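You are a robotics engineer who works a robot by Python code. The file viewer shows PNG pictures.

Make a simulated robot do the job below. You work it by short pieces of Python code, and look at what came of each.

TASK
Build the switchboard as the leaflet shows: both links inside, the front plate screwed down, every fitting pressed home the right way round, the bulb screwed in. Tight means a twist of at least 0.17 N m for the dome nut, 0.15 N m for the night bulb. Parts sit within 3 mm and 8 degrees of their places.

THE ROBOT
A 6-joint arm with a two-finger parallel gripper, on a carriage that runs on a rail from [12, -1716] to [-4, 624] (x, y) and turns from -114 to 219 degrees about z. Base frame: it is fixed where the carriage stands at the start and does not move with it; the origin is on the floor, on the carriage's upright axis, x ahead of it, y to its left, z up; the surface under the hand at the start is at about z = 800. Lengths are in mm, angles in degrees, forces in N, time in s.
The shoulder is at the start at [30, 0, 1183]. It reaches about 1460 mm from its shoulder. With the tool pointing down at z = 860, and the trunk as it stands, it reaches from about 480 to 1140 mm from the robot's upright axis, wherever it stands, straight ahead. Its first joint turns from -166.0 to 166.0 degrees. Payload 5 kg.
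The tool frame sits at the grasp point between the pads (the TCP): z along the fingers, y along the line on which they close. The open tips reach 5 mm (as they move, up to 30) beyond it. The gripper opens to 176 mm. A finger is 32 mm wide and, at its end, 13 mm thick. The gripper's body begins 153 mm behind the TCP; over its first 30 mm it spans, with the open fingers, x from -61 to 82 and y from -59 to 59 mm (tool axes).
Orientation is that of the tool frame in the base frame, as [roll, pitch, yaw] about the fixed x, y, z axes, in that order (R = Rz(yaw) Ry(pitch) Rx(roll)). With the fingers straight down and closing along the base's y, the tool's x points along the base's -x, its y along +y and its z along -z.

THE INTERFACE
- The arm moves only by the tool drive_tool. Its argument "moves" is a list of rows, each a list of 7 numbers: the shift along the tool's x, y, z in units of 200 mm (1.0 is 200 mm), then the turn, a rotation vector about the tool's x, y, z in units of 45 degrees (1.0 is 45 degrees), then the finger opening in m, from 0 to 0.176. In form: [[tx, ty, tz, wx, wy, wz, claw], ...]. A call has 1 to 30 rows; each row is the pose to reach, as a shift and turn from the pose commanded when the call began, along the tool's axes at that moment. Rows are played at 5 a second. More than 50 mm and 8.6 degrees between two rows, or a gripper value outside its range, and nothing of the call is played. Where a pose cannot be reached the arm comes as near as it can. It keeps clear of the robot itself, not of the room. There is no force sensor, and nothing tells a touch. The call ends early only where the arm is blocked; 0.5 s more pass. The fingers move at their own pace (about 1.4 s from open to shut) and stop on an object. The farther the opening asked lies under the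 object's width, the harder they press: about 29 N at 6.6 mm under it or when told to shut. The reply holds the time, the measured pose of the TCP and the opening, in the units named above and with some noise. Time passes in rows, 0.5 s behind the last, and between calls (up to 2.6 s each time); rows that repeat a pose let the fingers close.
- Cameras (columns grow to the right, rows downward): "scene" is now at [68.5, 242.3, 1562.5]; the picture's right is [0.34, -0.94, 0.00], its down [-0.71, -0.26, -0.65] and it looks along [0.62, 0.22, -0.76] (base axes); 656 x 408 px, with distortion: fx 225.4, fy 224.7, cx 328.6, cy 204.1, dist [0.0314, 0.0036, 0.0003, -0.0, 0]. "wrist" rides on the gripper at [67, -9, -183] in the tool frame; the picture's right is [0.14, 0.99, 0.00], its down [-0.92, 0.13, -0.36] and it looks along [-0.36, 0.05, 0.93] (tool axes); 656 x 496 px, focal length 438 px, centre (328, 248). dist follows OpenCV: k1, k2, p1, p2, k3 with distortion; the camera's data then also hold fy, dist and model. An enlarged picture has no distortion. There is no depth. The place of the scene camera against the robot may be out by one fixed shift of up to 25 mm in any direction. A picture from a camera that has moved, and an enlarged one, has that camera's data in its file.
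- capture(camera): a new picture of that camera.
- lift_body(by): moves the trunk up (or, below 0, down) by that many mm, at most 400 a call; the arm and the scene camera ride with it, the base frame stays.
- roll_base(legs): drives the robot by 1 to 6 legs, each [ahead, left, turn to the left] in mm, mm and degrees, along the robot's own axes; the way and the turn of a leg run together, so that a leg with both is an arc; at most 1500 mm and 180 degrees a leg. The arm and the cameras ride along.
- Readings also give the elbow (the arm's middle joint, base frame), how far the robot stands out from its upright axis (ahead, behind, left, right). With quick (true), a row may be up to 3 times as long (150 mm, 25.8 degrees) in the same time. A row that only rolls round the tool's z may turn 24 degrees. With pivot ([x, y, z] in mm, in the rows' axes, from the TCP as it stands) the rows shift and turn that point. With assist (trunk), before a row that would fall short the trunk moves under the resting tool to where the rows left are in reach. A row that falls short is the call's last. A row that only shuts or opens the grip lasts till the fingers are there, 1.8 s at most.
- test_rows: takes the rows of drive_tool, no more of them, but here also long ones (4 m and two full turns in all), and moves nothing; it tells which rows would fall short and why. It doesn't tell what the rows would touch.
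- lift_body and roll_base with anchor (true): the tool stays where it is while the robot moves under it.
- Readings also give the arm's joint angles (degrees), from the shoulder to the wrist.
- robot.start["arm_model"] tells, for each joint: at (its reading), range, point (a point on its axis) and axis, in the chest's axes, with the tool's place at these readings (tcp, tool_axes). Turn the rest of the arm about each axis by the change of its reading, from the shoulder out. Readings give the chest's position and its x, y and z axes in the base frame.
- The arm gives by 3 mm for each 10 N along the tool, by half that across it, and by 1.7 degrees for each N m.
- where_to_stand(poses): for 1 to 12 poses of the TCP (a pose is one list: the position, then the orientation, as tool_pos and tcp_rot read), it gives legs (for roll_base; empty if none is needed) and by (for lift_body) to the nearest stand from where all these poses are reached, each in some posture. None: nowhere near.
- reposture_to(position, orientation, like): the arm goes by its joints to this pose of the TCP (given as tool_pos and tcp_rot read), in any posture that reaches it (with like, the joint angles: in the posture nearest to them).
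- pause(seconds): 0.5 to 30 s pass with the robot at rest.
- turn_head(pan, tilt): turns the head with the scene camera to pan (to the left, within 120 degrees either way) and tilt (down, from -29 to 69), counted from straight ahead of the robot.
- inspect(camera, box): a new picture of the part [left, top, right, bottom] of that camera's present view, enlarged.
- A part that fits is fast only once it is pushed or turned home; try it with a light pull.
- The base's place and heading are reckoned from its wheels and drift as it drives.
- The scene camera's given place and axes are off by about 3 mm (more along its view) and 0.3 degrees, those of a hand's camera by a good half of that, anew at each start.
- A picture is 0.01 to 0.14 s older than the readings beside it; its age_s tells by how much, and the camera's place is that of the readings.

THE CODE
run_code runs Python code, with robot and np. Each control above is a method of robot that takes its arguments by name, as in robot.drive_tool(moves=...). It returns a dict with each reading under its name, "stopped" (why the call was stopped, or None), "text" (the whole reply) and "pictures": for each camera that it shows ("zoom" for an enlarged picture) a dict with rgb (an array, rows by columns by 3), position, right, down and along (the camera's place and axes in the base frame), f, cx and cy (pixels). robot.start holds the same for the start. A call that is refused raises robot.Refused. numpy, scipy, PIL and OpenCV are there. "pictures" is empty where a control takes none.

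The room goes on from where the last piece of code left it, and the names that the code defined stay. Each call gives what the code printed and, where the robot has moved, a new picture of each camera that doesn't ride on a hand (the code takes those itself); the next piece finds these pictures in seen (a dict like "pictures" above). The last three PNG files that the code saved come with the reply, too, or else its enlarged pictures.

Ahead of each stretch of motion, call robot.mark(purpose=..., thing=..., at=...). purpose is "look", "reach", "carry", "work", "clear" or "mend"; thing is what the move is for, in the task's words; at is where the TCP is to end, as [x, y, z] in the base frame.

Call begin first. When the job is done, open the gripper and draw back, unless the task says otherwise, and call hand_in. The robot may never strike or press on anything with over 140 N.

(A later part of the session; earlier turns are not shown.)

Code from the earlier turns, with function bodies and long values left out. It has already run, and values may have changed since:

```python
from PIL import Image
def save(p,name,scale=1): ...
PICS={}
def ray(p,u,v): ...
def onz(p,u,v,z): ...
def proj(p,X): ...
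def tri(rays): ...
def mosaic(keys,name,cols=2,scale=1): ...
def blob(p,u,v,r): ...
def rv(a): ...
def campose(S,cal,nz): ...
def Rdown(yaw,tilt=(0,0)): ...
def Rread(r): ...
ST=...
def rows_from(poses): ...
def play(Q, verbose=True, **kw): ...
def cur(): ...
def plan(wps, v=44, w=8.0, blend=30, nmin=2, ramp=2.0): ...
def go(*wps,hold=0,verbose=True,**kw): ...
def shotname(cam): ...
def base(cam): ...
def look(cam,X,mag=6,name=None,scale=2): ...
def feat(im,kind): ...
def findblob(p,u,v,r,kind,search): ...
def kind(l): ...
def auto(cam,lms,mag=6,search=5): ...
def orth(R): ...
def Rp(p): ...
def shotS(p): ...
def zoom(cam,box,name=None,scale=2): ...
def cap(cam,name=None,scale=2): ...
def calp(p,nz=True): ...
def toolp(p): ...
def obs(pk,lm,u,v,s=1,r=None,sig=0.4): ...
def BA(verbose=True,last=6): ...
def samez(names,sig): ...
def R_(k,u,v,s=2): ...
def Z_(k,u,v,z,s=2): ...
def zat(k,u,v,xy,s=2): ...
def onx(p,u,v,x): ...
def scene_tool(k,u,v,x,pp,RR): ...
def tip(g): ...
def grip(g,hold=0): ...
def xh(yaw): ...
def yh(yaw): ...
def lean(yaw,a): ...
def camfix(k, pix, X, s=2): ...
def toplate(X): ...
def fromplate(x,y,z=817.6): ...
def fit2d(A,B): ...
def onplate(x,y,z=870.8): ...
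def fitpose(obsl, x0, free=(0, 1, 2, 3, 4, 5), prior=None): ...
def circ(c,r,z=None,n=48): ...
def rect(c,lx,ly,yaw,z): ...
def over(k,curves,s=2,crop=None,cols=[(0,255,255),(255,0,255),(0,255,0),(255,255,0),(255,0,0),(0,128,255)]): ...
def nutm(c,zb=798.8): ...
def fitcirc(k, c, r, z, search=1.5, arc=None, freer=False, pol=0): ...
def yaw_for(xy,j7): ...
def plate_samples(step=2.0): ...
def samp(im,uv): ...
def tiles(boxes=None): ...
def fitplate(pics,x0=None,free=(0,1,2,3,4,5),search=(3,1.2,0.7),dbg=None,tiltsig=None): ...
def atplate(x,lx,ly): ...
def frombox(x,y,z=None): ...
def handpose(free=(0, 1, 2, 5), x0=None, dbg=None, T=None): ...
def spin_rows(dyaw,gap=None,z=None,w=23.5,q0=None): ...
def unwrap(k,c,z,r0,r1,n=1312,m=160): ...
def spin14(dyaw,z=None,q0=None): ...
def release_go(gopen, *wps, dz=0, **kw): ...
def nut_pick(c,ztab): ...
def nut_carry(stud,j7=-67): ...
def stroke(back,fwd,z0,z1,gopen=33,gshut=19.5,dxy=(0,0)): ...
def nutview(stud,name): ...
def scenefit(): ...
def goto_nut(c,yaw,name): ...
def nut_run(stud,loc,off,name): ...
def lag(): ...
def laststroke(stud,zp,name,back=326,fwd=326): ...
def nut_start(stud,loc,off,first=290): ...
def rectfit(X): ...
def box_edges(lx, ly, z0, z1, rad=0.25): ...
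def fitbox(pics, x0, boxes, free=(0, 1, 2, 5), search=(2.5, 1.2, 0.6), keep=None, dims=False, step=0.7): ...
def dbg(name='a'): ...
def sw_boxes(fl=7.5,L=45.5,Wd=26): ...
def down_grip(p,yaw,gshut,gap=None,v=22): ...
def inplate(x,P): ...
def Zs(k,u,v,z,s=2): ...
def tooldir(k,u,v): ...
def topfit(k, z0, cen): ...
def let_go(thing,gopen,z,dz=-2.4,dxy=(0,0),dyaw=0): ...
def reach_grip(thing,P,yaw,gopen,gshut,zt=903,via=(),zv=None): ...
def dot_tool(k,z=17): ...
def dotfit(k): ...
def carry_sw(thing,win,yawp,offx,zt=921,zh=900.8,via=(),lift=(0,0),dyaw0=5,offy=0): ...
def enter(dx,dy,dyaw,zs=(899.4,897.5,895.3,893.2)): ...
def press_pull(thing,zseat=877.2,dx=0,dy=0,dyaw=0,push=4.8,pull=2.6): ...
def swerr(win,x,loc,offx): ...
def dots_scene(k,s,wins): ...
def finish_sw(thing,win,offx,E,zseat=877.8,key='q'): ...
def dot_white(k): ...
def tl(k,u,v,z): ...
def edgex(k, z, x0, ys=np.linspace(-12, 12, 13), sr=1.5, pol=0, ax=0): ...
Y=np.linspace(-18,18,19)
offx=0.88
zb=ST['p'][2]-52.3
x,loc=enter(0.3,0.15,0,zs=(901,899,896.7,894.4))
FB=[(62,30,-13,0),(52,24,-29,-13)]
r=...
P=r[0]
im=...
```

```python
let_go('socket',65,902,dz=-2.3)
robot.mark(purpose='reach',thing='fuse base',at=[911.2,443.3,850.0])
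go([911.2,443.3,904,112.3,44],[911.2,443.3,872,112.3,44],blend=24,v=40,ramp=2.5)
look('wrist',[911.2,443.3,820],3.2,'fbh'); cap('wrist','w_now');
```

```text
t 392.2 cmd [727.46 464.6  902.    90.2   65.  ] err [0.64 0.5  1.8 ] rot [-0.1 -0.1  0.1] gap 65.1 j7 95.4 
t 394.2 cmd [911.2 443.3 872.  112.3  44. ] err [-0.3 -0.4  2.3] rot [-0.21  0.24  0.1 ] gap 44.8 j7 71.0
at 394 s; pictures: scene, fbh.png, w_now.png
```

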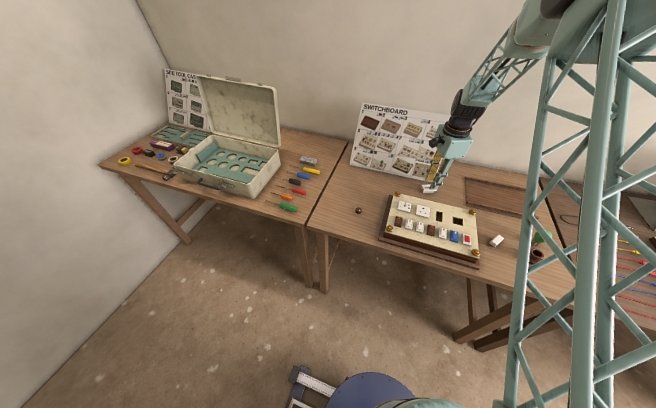

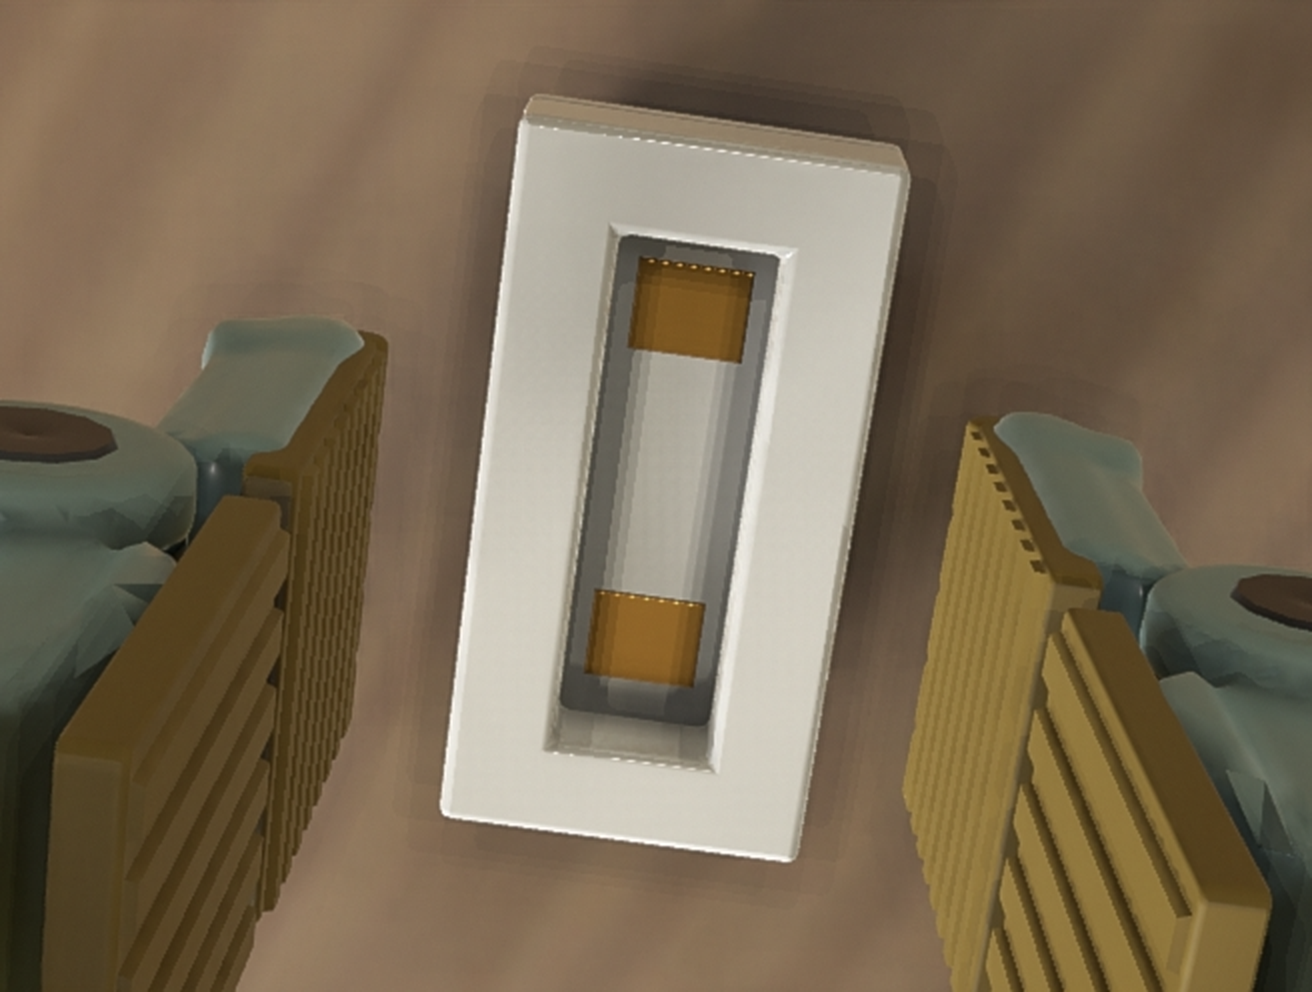

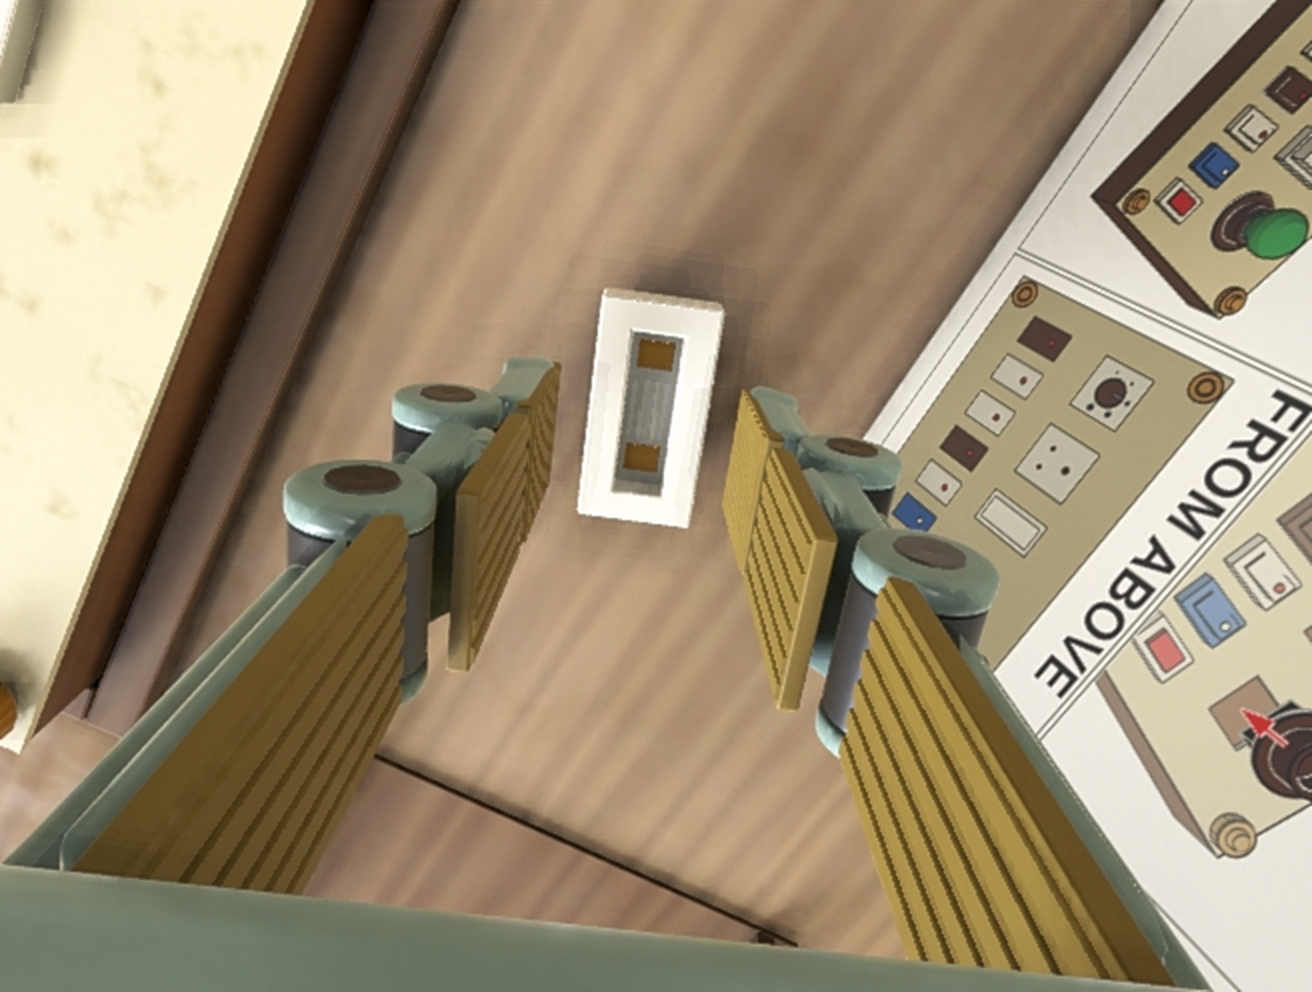

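```python
zoom('wrist',[500,155,610,238],'Wlknob')
# top corners: wrist picture and the scene picture
wc=[(520,122),(910,176),(796,862),(440,814)]
# scene (S70fb, 2x): corners in the same order: (+x tool,-y tool),(+x,+y),(-x,+y),(-x,-y)
sc=[(472,501),(403,349),(831,336),(907,489)]
C=[]
for a,b in zip(wc,sc):
    X,e=tri([ray(calp(PICS['fbh'],False),a[0]/2,a[1]/2),ray(calp(PICS['S70fb'],False),b[0]/2,b[1]/2)]); C.append(X); print(X,np.round(e,2))
C=np.array(C); print(C.mean(0),[np.linalg.norm(C[i]-C[(i+1)%4]).round(2) for i in range(4)])
for z in (827,828,829):
    Q=np.array([tl('fbh',*a,872-z) for a in wc]); print(z,Q.mean(0),[np.linalg.norm(Q[i]-Q[(i+1)%4]).round(2) for i in range(4)],np.degrees(np.arctan2(*(Q[0]+Q[1]-Q[2]-Q[3])[[1,0]])))
    Q=np.array([tl('fbh',*a,872-z) for a in [(611,224),(798,248),(717,772),(544,749)]]); print('  slot',Q.mean(0),[np.linalg.norm(Q[i]-Q[(i+1)%4]).round(2) for i in range(4)])
for uv in ((450,566),(878,553)): print('lip',zat('S70fb',*uv,C[0] if uv[0]<600 else C[3]))
```

```text
[885.44 466.19 827.41] [0.24 0.24]
[914.78 477.8  826.19] [0.49 0.49]
[937.88 421.27 826.15] [0.59 0.59]
[908.27 410.02 827.3 ] [0.51 0.51]
[911.59 443.82 826.76] [np.float64(31.58), np.float64(61.07), np.float64(31.7), np.float64(60.63)]
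827 [ 0.86  0.66 45.  ] [np.float64(31.61), np.float64(60.66), np.float64(31.61), np.float64(60.38)] 0.14126746862775805
  slot [ 1.04  0.76 45.  ] [np.float64(15.3), np.float64(46.19), np.float64(15.19), np.float64(45.98)]
828 [ 1.14  0.64 44.  ] [np.float64(31.47), np.float64(60.39), np.float64(31.47), np.float64(60.12)] 0.1412674686277582
  slot [ 1.33  0.74 44.  ] [np.float64(15.24), np.float64(45.99), np.float64(15.13), np.float64(45.78)]
829 [ 1.43  0.61 43.  ] [np.float64(31.33), np.float64(60.12), np.float64(31.33), np.float64(59.85)] 0.14126746862776177
  slot [ 1.62  0.71 43.  ] [np.float64(15.17), np.float64(45.79), np.float64(15.06), np.float64(45.58)]
lip (np.float64(815.0859608881436), np.float64(1.0779740951732728))
lip (np.float64(815.2320079470593), np.float64(0.8469379612600959))
at 394 s; pictures: Wlknob.png
```

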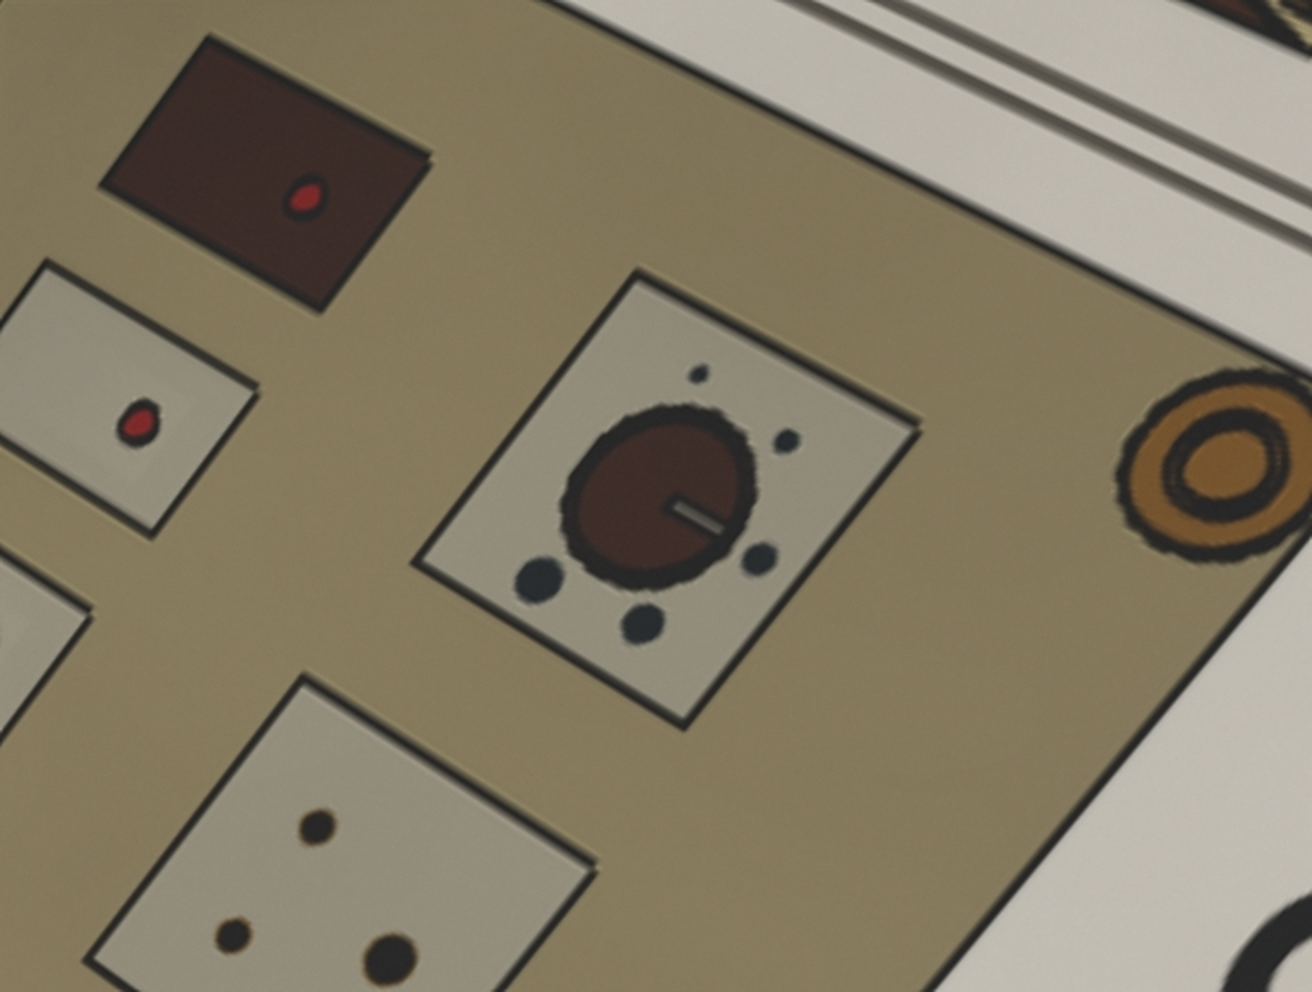

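```python
P=ST['p']+0.8*xh(112.3)+0.66*yh(112.3); P[2]=847.6
down_grip(P,112.2,27.2)
look('wrist',ST['p']+[0,0,-27],2.9,'fbg')
Y2=np.linspace(-11,11,12)
a=edgex('fbg',33.2,30.5,Y2,pol=-1); b=edgex('fbg',21.5,-30.3,Y2,pol=1); print(a,b)
for xs in (np.linspace(19,28,6),np.linspace(-28,-22,5)):
    print(edgex('fbg',21.8,-16,xs,pol=1,ax=1),edgex('fbg',21.8,16,xs,pol=-1,ax=1))
```

```text
t 395.9 cmd [911.51 444.29 847.6  112.2   27.2 ] err [ 0.49 -0.49  0.7 ] rot [-0.17  0.15  0.1 ] gap 32.0 j7 71.1 
(30.8, 0.02) (-31.08, 0.02)
(-16.06, -0.07) (16.02, 0.0)
(-16.02, -0.31) (16.06, 0.0)
at 396 s; pictures: scene, fbg.png
```

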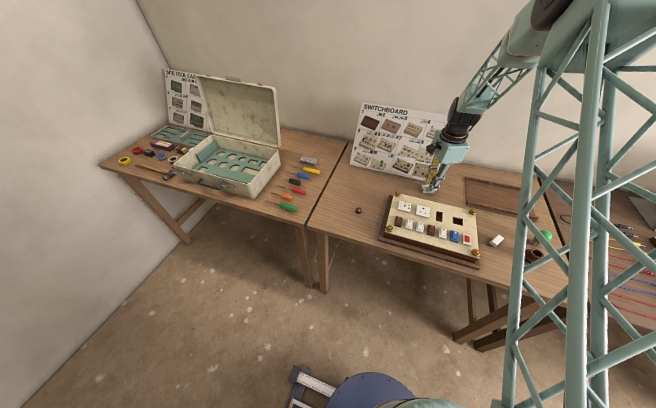

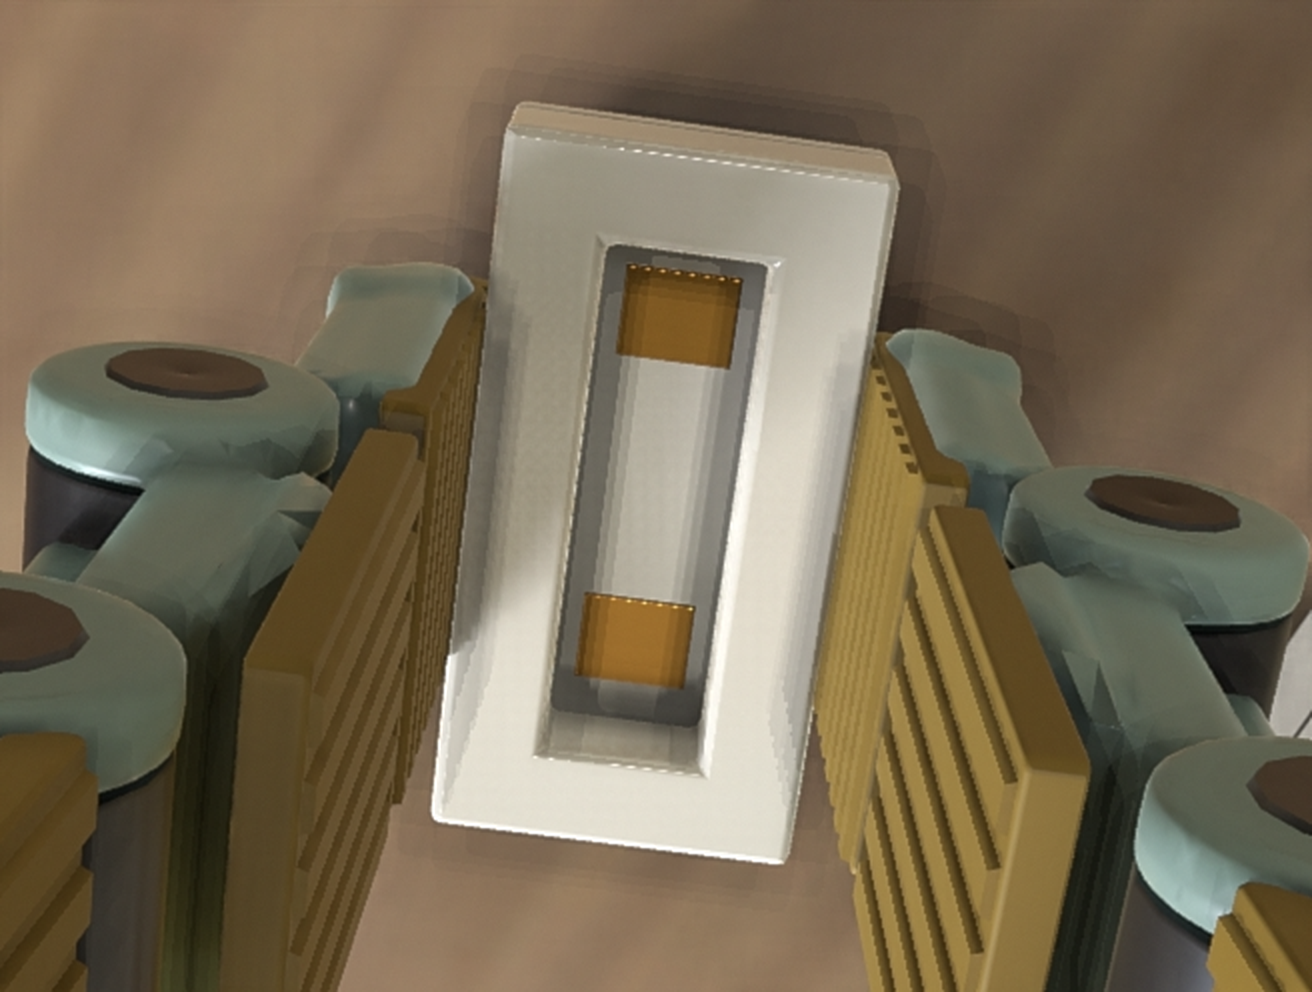

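```python
BOX=np.array([692.3,429.4,846.4]); offx=-0.1
carry_sw('fuse base','w3',180.15,offx,zt=916,zh=899.3)
x,loc=handpose()
look('wrist',ST['p']+[0,0,-32],2.9,'fbp'); look('scene',frombox(35,-28,860),6,'fbps')
E=swerr('w3',x,loc,offx)
```

```text
t 398.7 cmd [727.24 401.45 899.3  180.15  27.2 ] err [0.06 0.35 1.1 ] rot [-0.1  -0.1   0.05] gap 32.0 j7 0.6 
plate as seen [692.47 429.55 846.41   0.     0.     0.08] 164 0.015 | TCP on plate [ 34.73 -28.15  52.89]
correction [0.17 0.15] yaw -0.06834782699843345
at 399 s; pictures: scene, fbp.png, fbps.png
```

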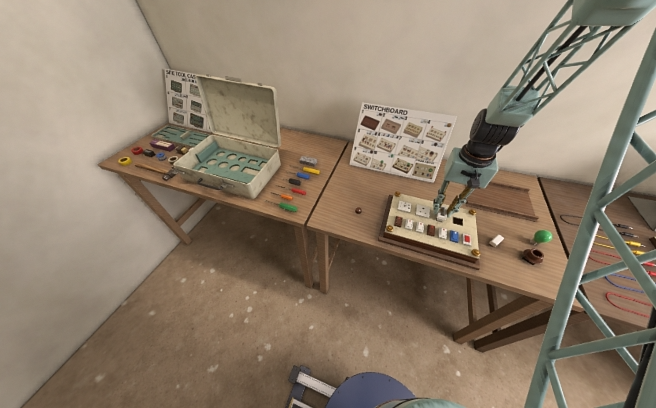

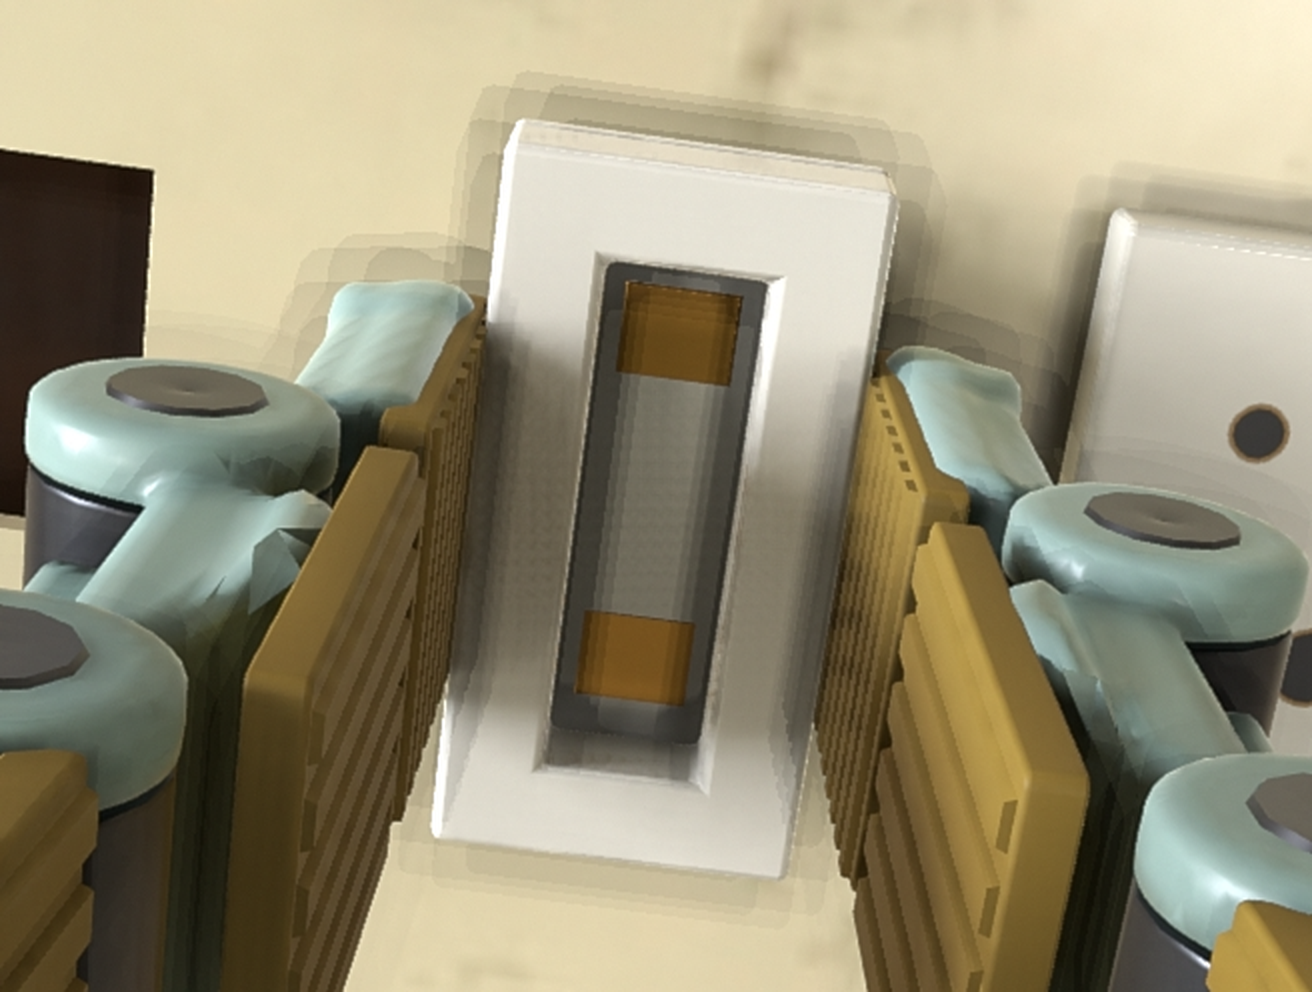

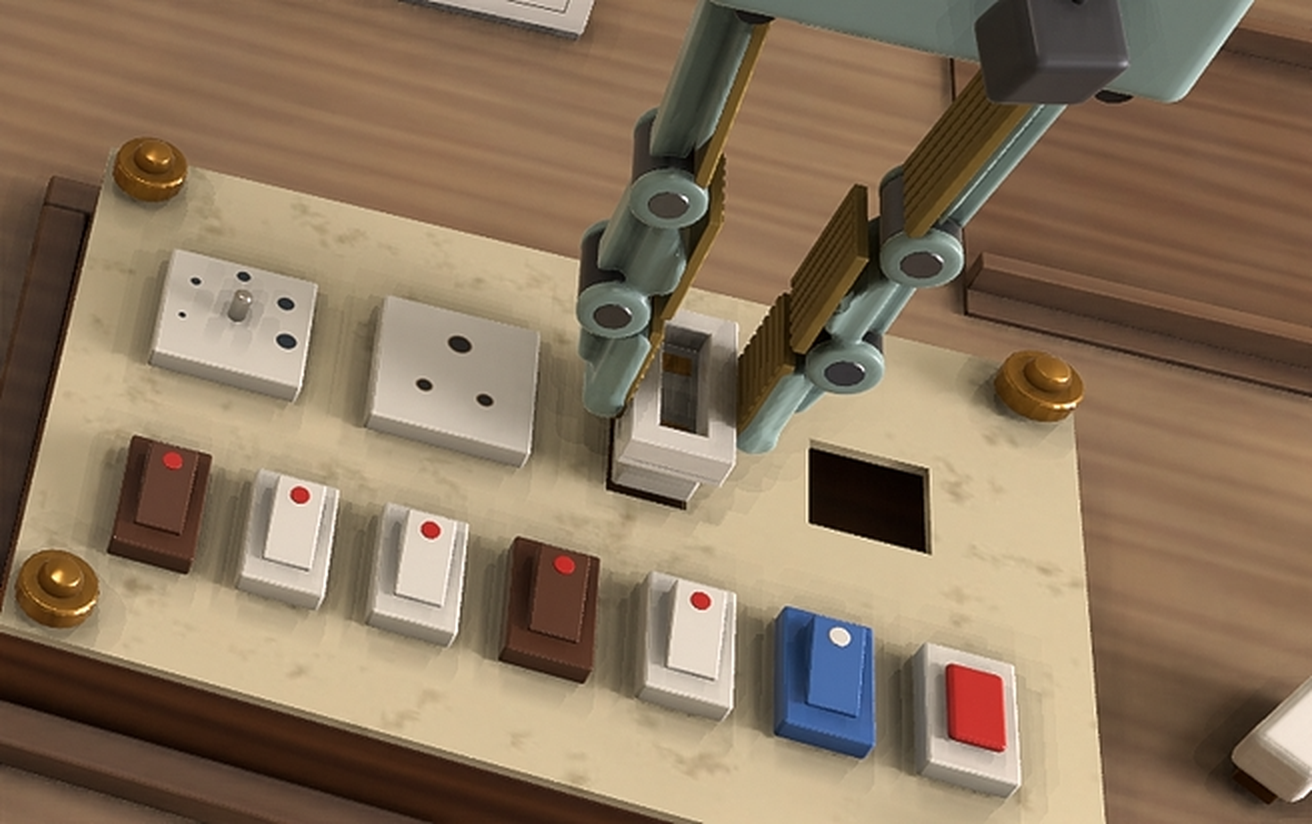

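```python
x,loc=enter(0.15,0.1,0,zs=(898,896,893.8,891.6))
if loc[2]<46.6:
    E=swerr('w3',x,loc,offx); press_pull('fuse base',zseat=879.7,dx=E[0]*0.6,dy=E[1]*0.6,push=5.4)
look('wrist',ST['p']+[0,0,-32],2.9,'fbr'); print(edgex('fbr',21.5,-31,Y2,pol=1))
look('scene',[720,100,830],6,'Shold'); look('scene',frombox(35,-28,860),6,'fbps');
```

```text
t 399.9 cmd [727.39 401.55 891.6  180.15  27.2 ] err [-0.29 -1.35  2.1 ] rot [-0.2  -0.1  -0.15] gap 32.0 j7 1.2 
plate as seen [692.58 429.49 845.95   0.     0.    -0.03] 147 0.034 | TCP on plate [ 34.82 -27.92  45.65]
correction [ 0.08 -0.08] yaw -0.17899232949824295
t 401.2 cmd [727.44 401.5  874.3  180.15  27.2 ] err [ 0.56 -0.6   6.5 ] rot [-0.1  -0.1  -0.15] gap 32.0 j7 1.0 
plate as seen [692.63 429.84 840.36   0.     0.     0.05] 152 0.032 | TCP on plate [ 34.78 -28.37  33.94]
t 401.9 cmd [727.44 401.5  882.3  180.15  27.2 ] err [ 0.56 -0.6  -1.5 ] rot [-0.1  -0.1  -0.15] gap 32.0 j7 1.0 
plate as seen [692.63 429.83 848.35   0.     0.     0.06] 152 0.03 | TCP on plate [ 34.78 -28.37  33.95]
rise on pull 0.01 push mm 6.04 pull mm 1.95
(-31.02, -0.15)
at 402 s; pictures: scene, fbr.png, Shold.png, fbps.png
```

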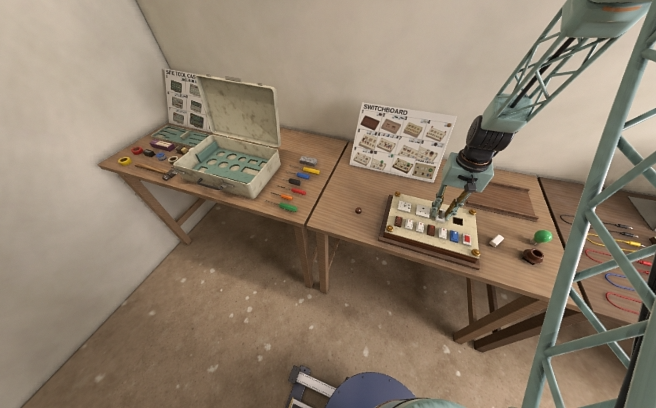

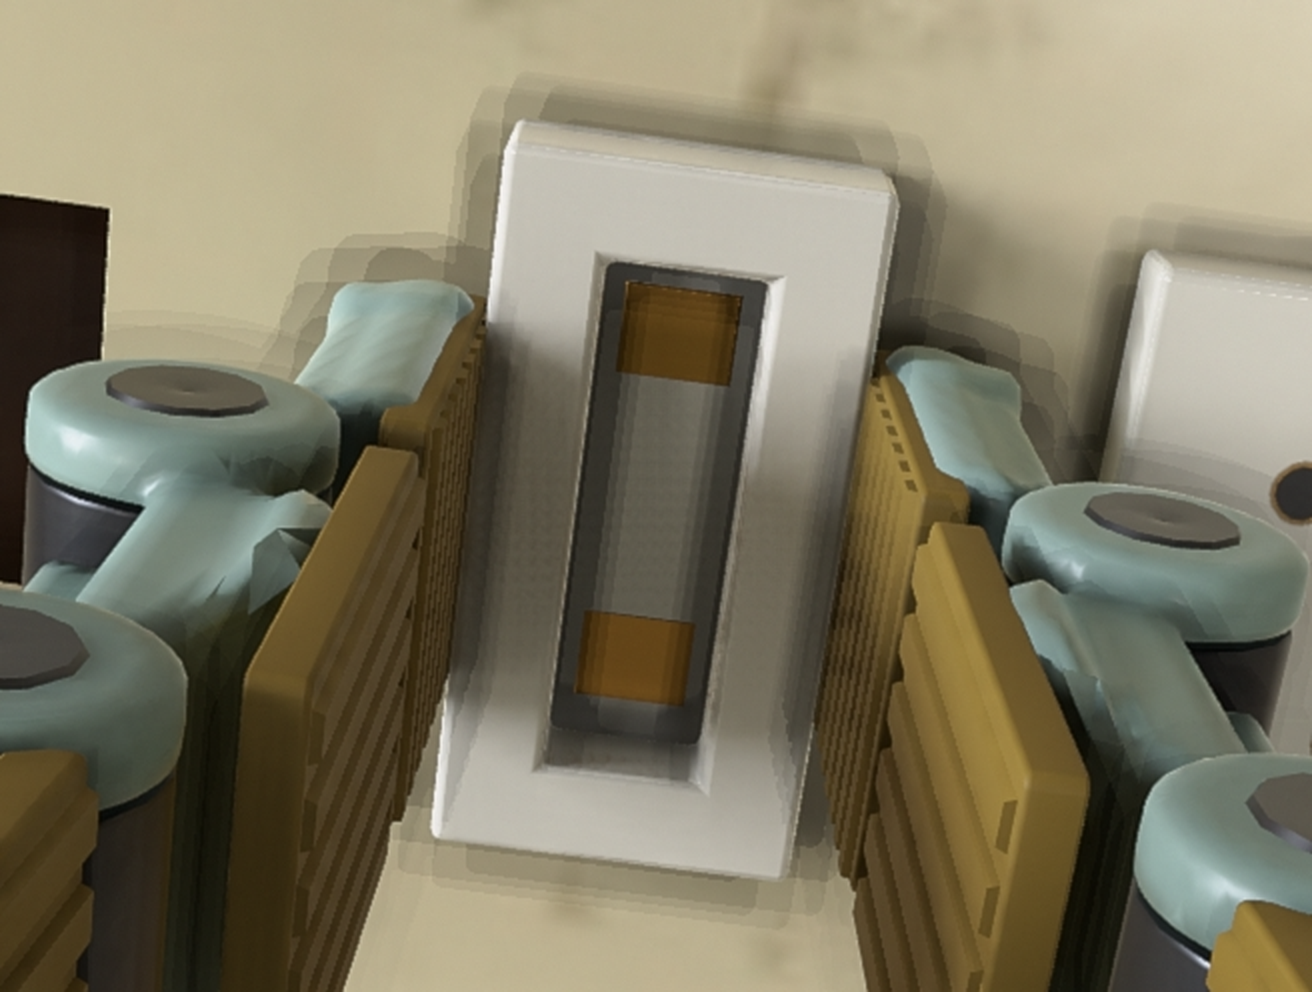

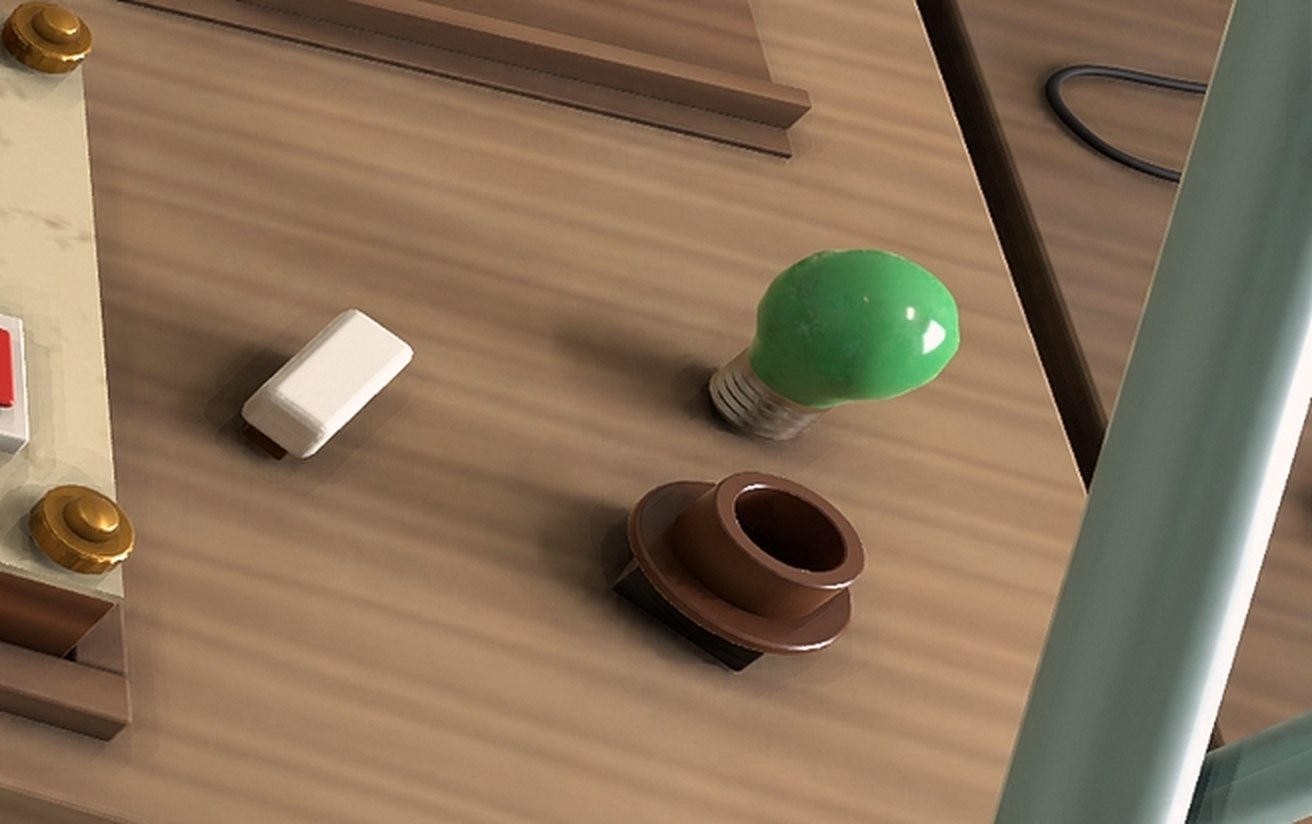

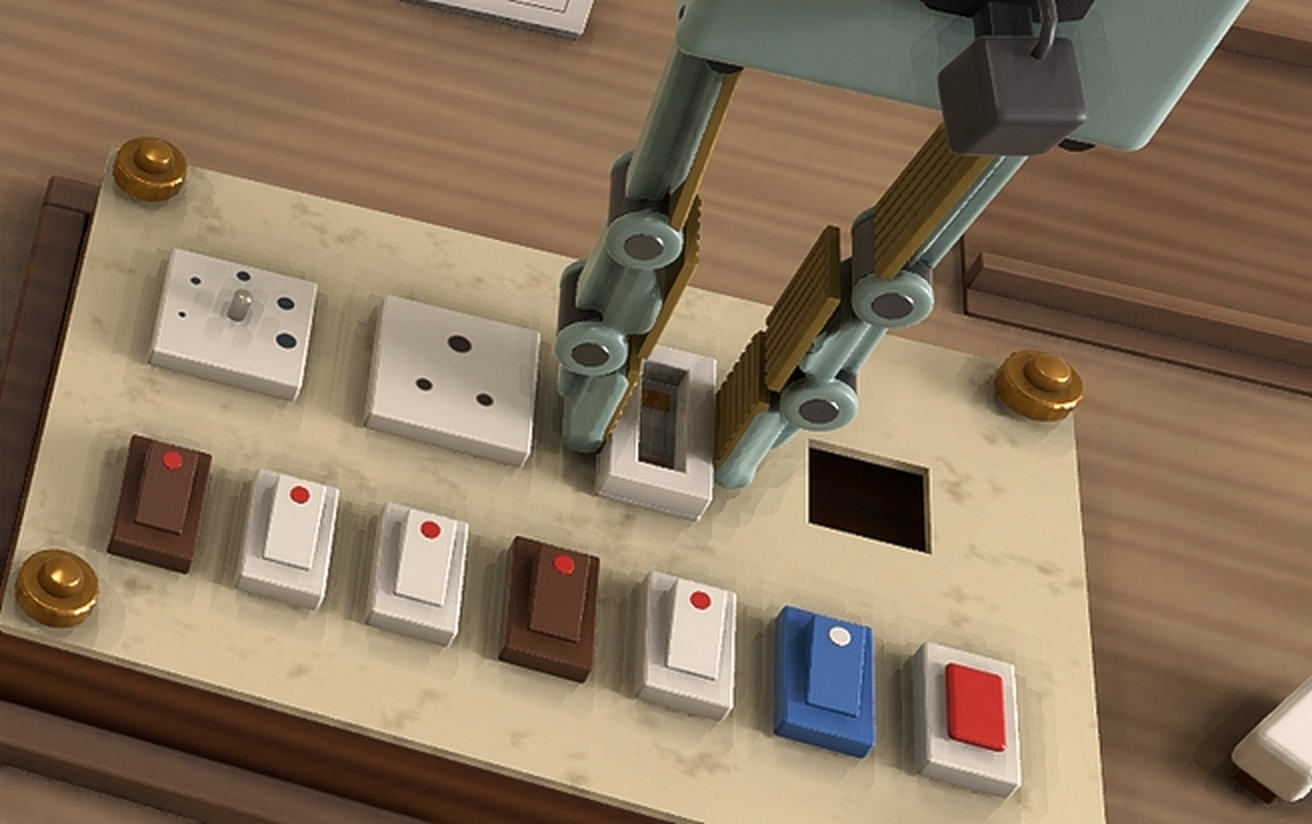

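```python
mosaic(['W24h','W35h','W50h','W62b'],'a')
for uv in ((613,588),(738,672),(762,654)): print(Zs('Shold',*uv,798.6))
look('scene',[688,80,820],12,'Shold2'); look('scene',[752,62,840],9,'Sbulb'); save(PICS['Shold2'],'b.png',2)
for k in ('W24h','W35h','W50h','W62b'): print(k,calp(PICS[k])['position'])
```

```text
[672.13 105.15 798.6 ]
[653.84  75.17 798.6 ]
[662.84  67.3  798.6 ]
W24h [ 801.25  115.13 1040.59]
W35h [ 606.15  281.25 1040.59]
W50h [ 521.25  200.84 1040.59]
W62b [ 546.27  -21.32 1040.59]
at 402 s; pictures: Shold2.png, Sbulb.png, b.png
```

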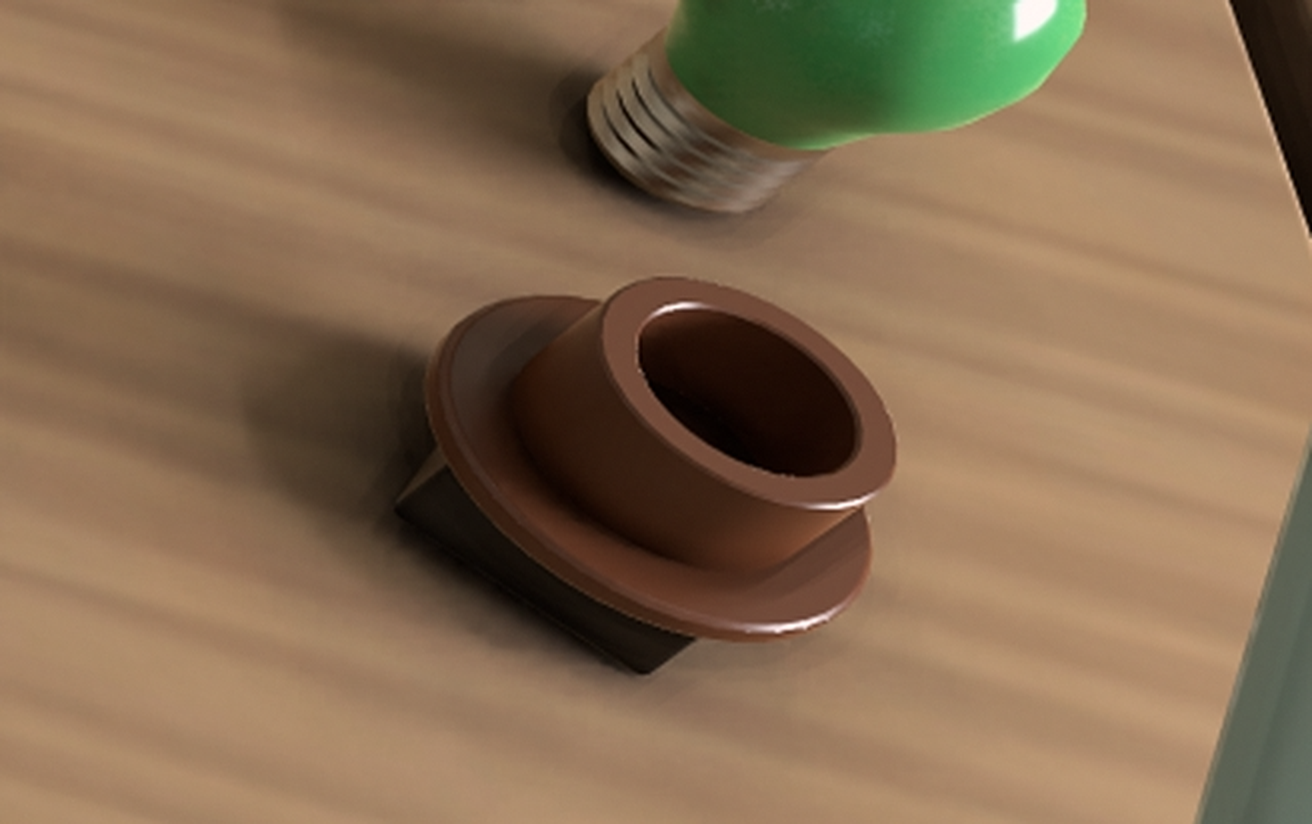

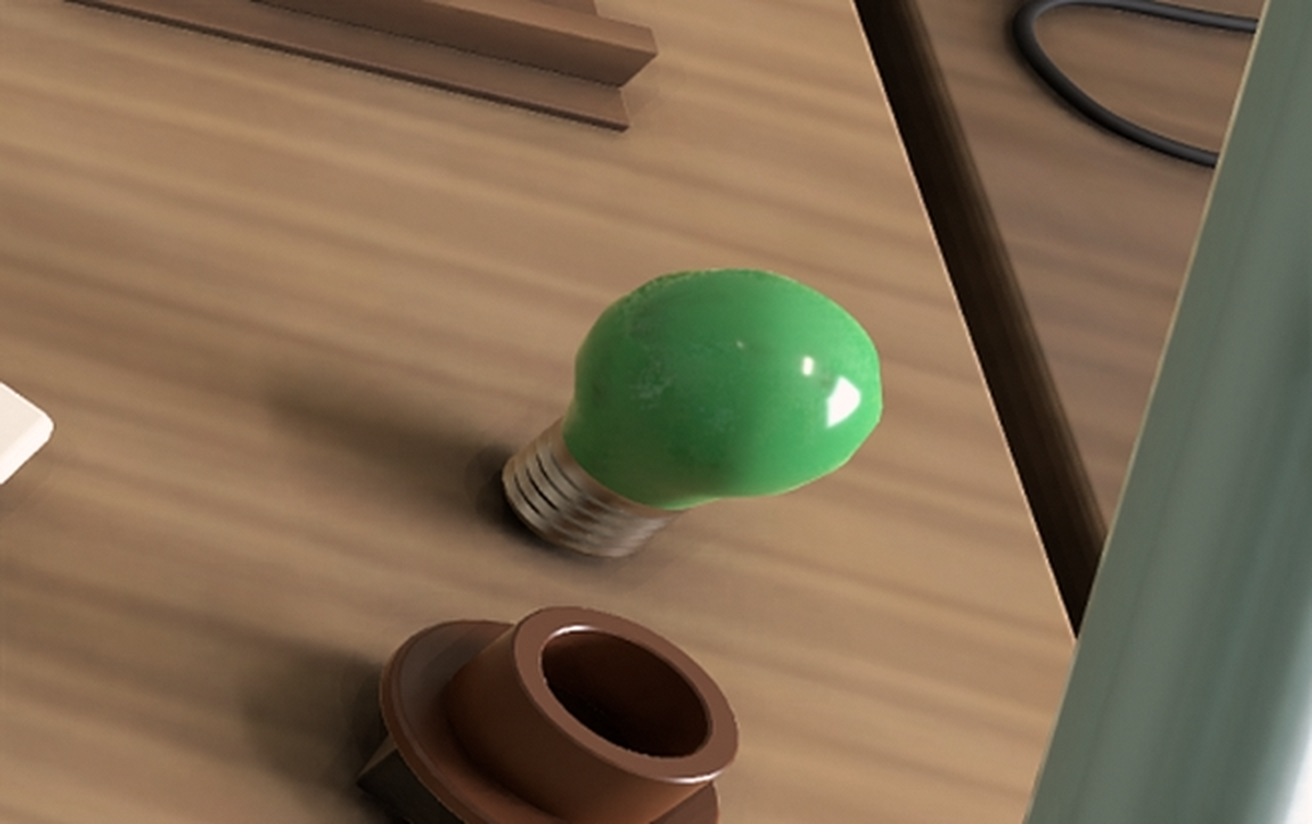

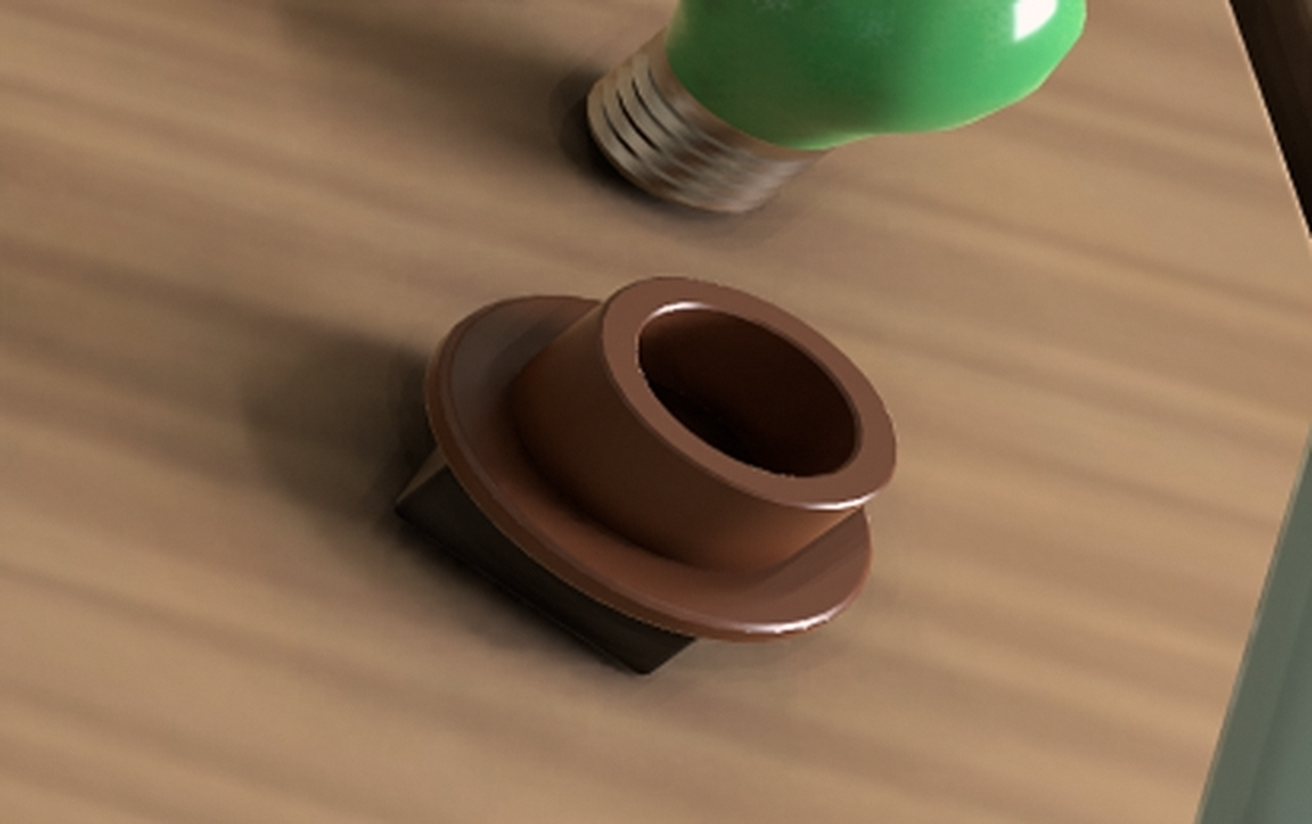

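```python
mosaic(['W24h','W35h','W50h','W62b'],'a')
```

```text
at 402 s; pictures: a.png
```

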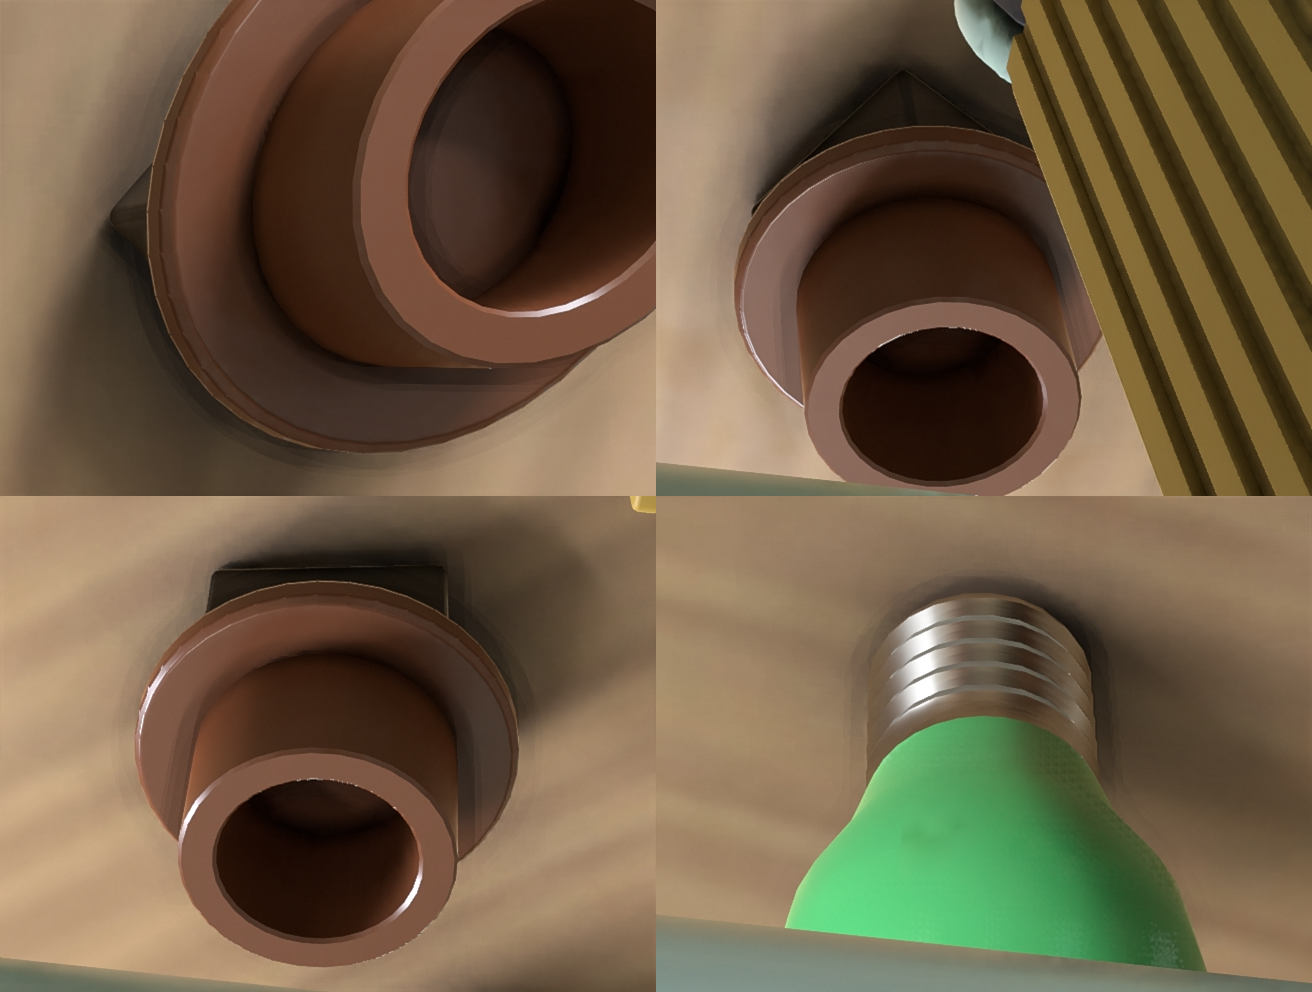

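```python
A=Z_('W50h',222,73.7,798.6,1); B=Z_('W50h',438,70.2,798.6,1); print(A,B,np.degrees(np.arctan2(*(A-B)[[1,0]])))
print('corners',Z_('W50h',212,74,798.6,1),Z_('W50h',445,70,798.6,1),Z_('W35h',904-656,69,798.6,1),Z_('W24h',109,215,798.6,1),Z_('Shold2',394,510,798.6),Z_('Shold2',643,675,798.6))
def circ3(k,pts,z,s=1):
    P=np.array([Z_(k,u,v,z,s) for u,v in pts])[:,:2]; M=np.c_[2*P,np.ones(len(P))]; a=np.linalg.lstsq(M,(P**2).sum(1),rcond=None)[0]; return a[:2],np.sqrt(a[2]+a[:2]@a[:2])
rim={'W50h':([(179,361),(320,255),(456,372),(322,471),(222,443)],1),'W35h':([(149,405),(288,305),(424,400),(190,474)],1),'W24h':([(361,195),(425,20),(530,362),(405,308),(640,325)],1),'Shold2':([(603,335),(672,278),(897,445),(825,507),(700,465),(810,322)],2)}
for z in (836,838,840,842):
    print(z,[ (k,)+tuple(np.round(np.hstack(circ3(k,p,z,s)),2).tolist()) for k,(p,s) in rim.items()])
```

```text
[654.26  77.71 798.6 ] [671.19 105.9  798.6 ] -120.99410416400059
corners [653.49  76.39 798.6 ] [671.73 106.82 798.6 ] [672.34 104.76 798.6 ] [702.49  87.74 798.6 ] [671.86 105.37 798.6 ] [654.02  75.33 798.6 ]
836 [('W50h', 680.51, 80.4, 19.16), ('W35h', 679.87, 76.75, 18.83), ('W24h', 675.7, 79.95, 19.53), ('Shold2', 681.15, 78.49, 18.8)]
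838 [('W50h', 678.95, 81.58, 18.98), ('W35h', 679.15, 78.75, 18.65), ('W24h', 676.92, 80.29, 19.34), ('Shold2', 679.42, 80.01, 18.75)]
840 [('W50h', 677.39, 82.75, 18.79), ('W35h', 678.43, 80.75, 18.46), ('W24h', 678.15, 80.63, 19.15), ('Shold2', 677.68, 81.52, 18.7)]
842 [('W50h', 675.84, 83.93, 18.6), ('W35h', 677.71, 82.75, 18.28), ('W24h', 679.38, 80.98, 18.95), ('Shold2', 675.95, 83.03, 18.65)]
at 402 s; pictures: none, as the robot has not moved
```

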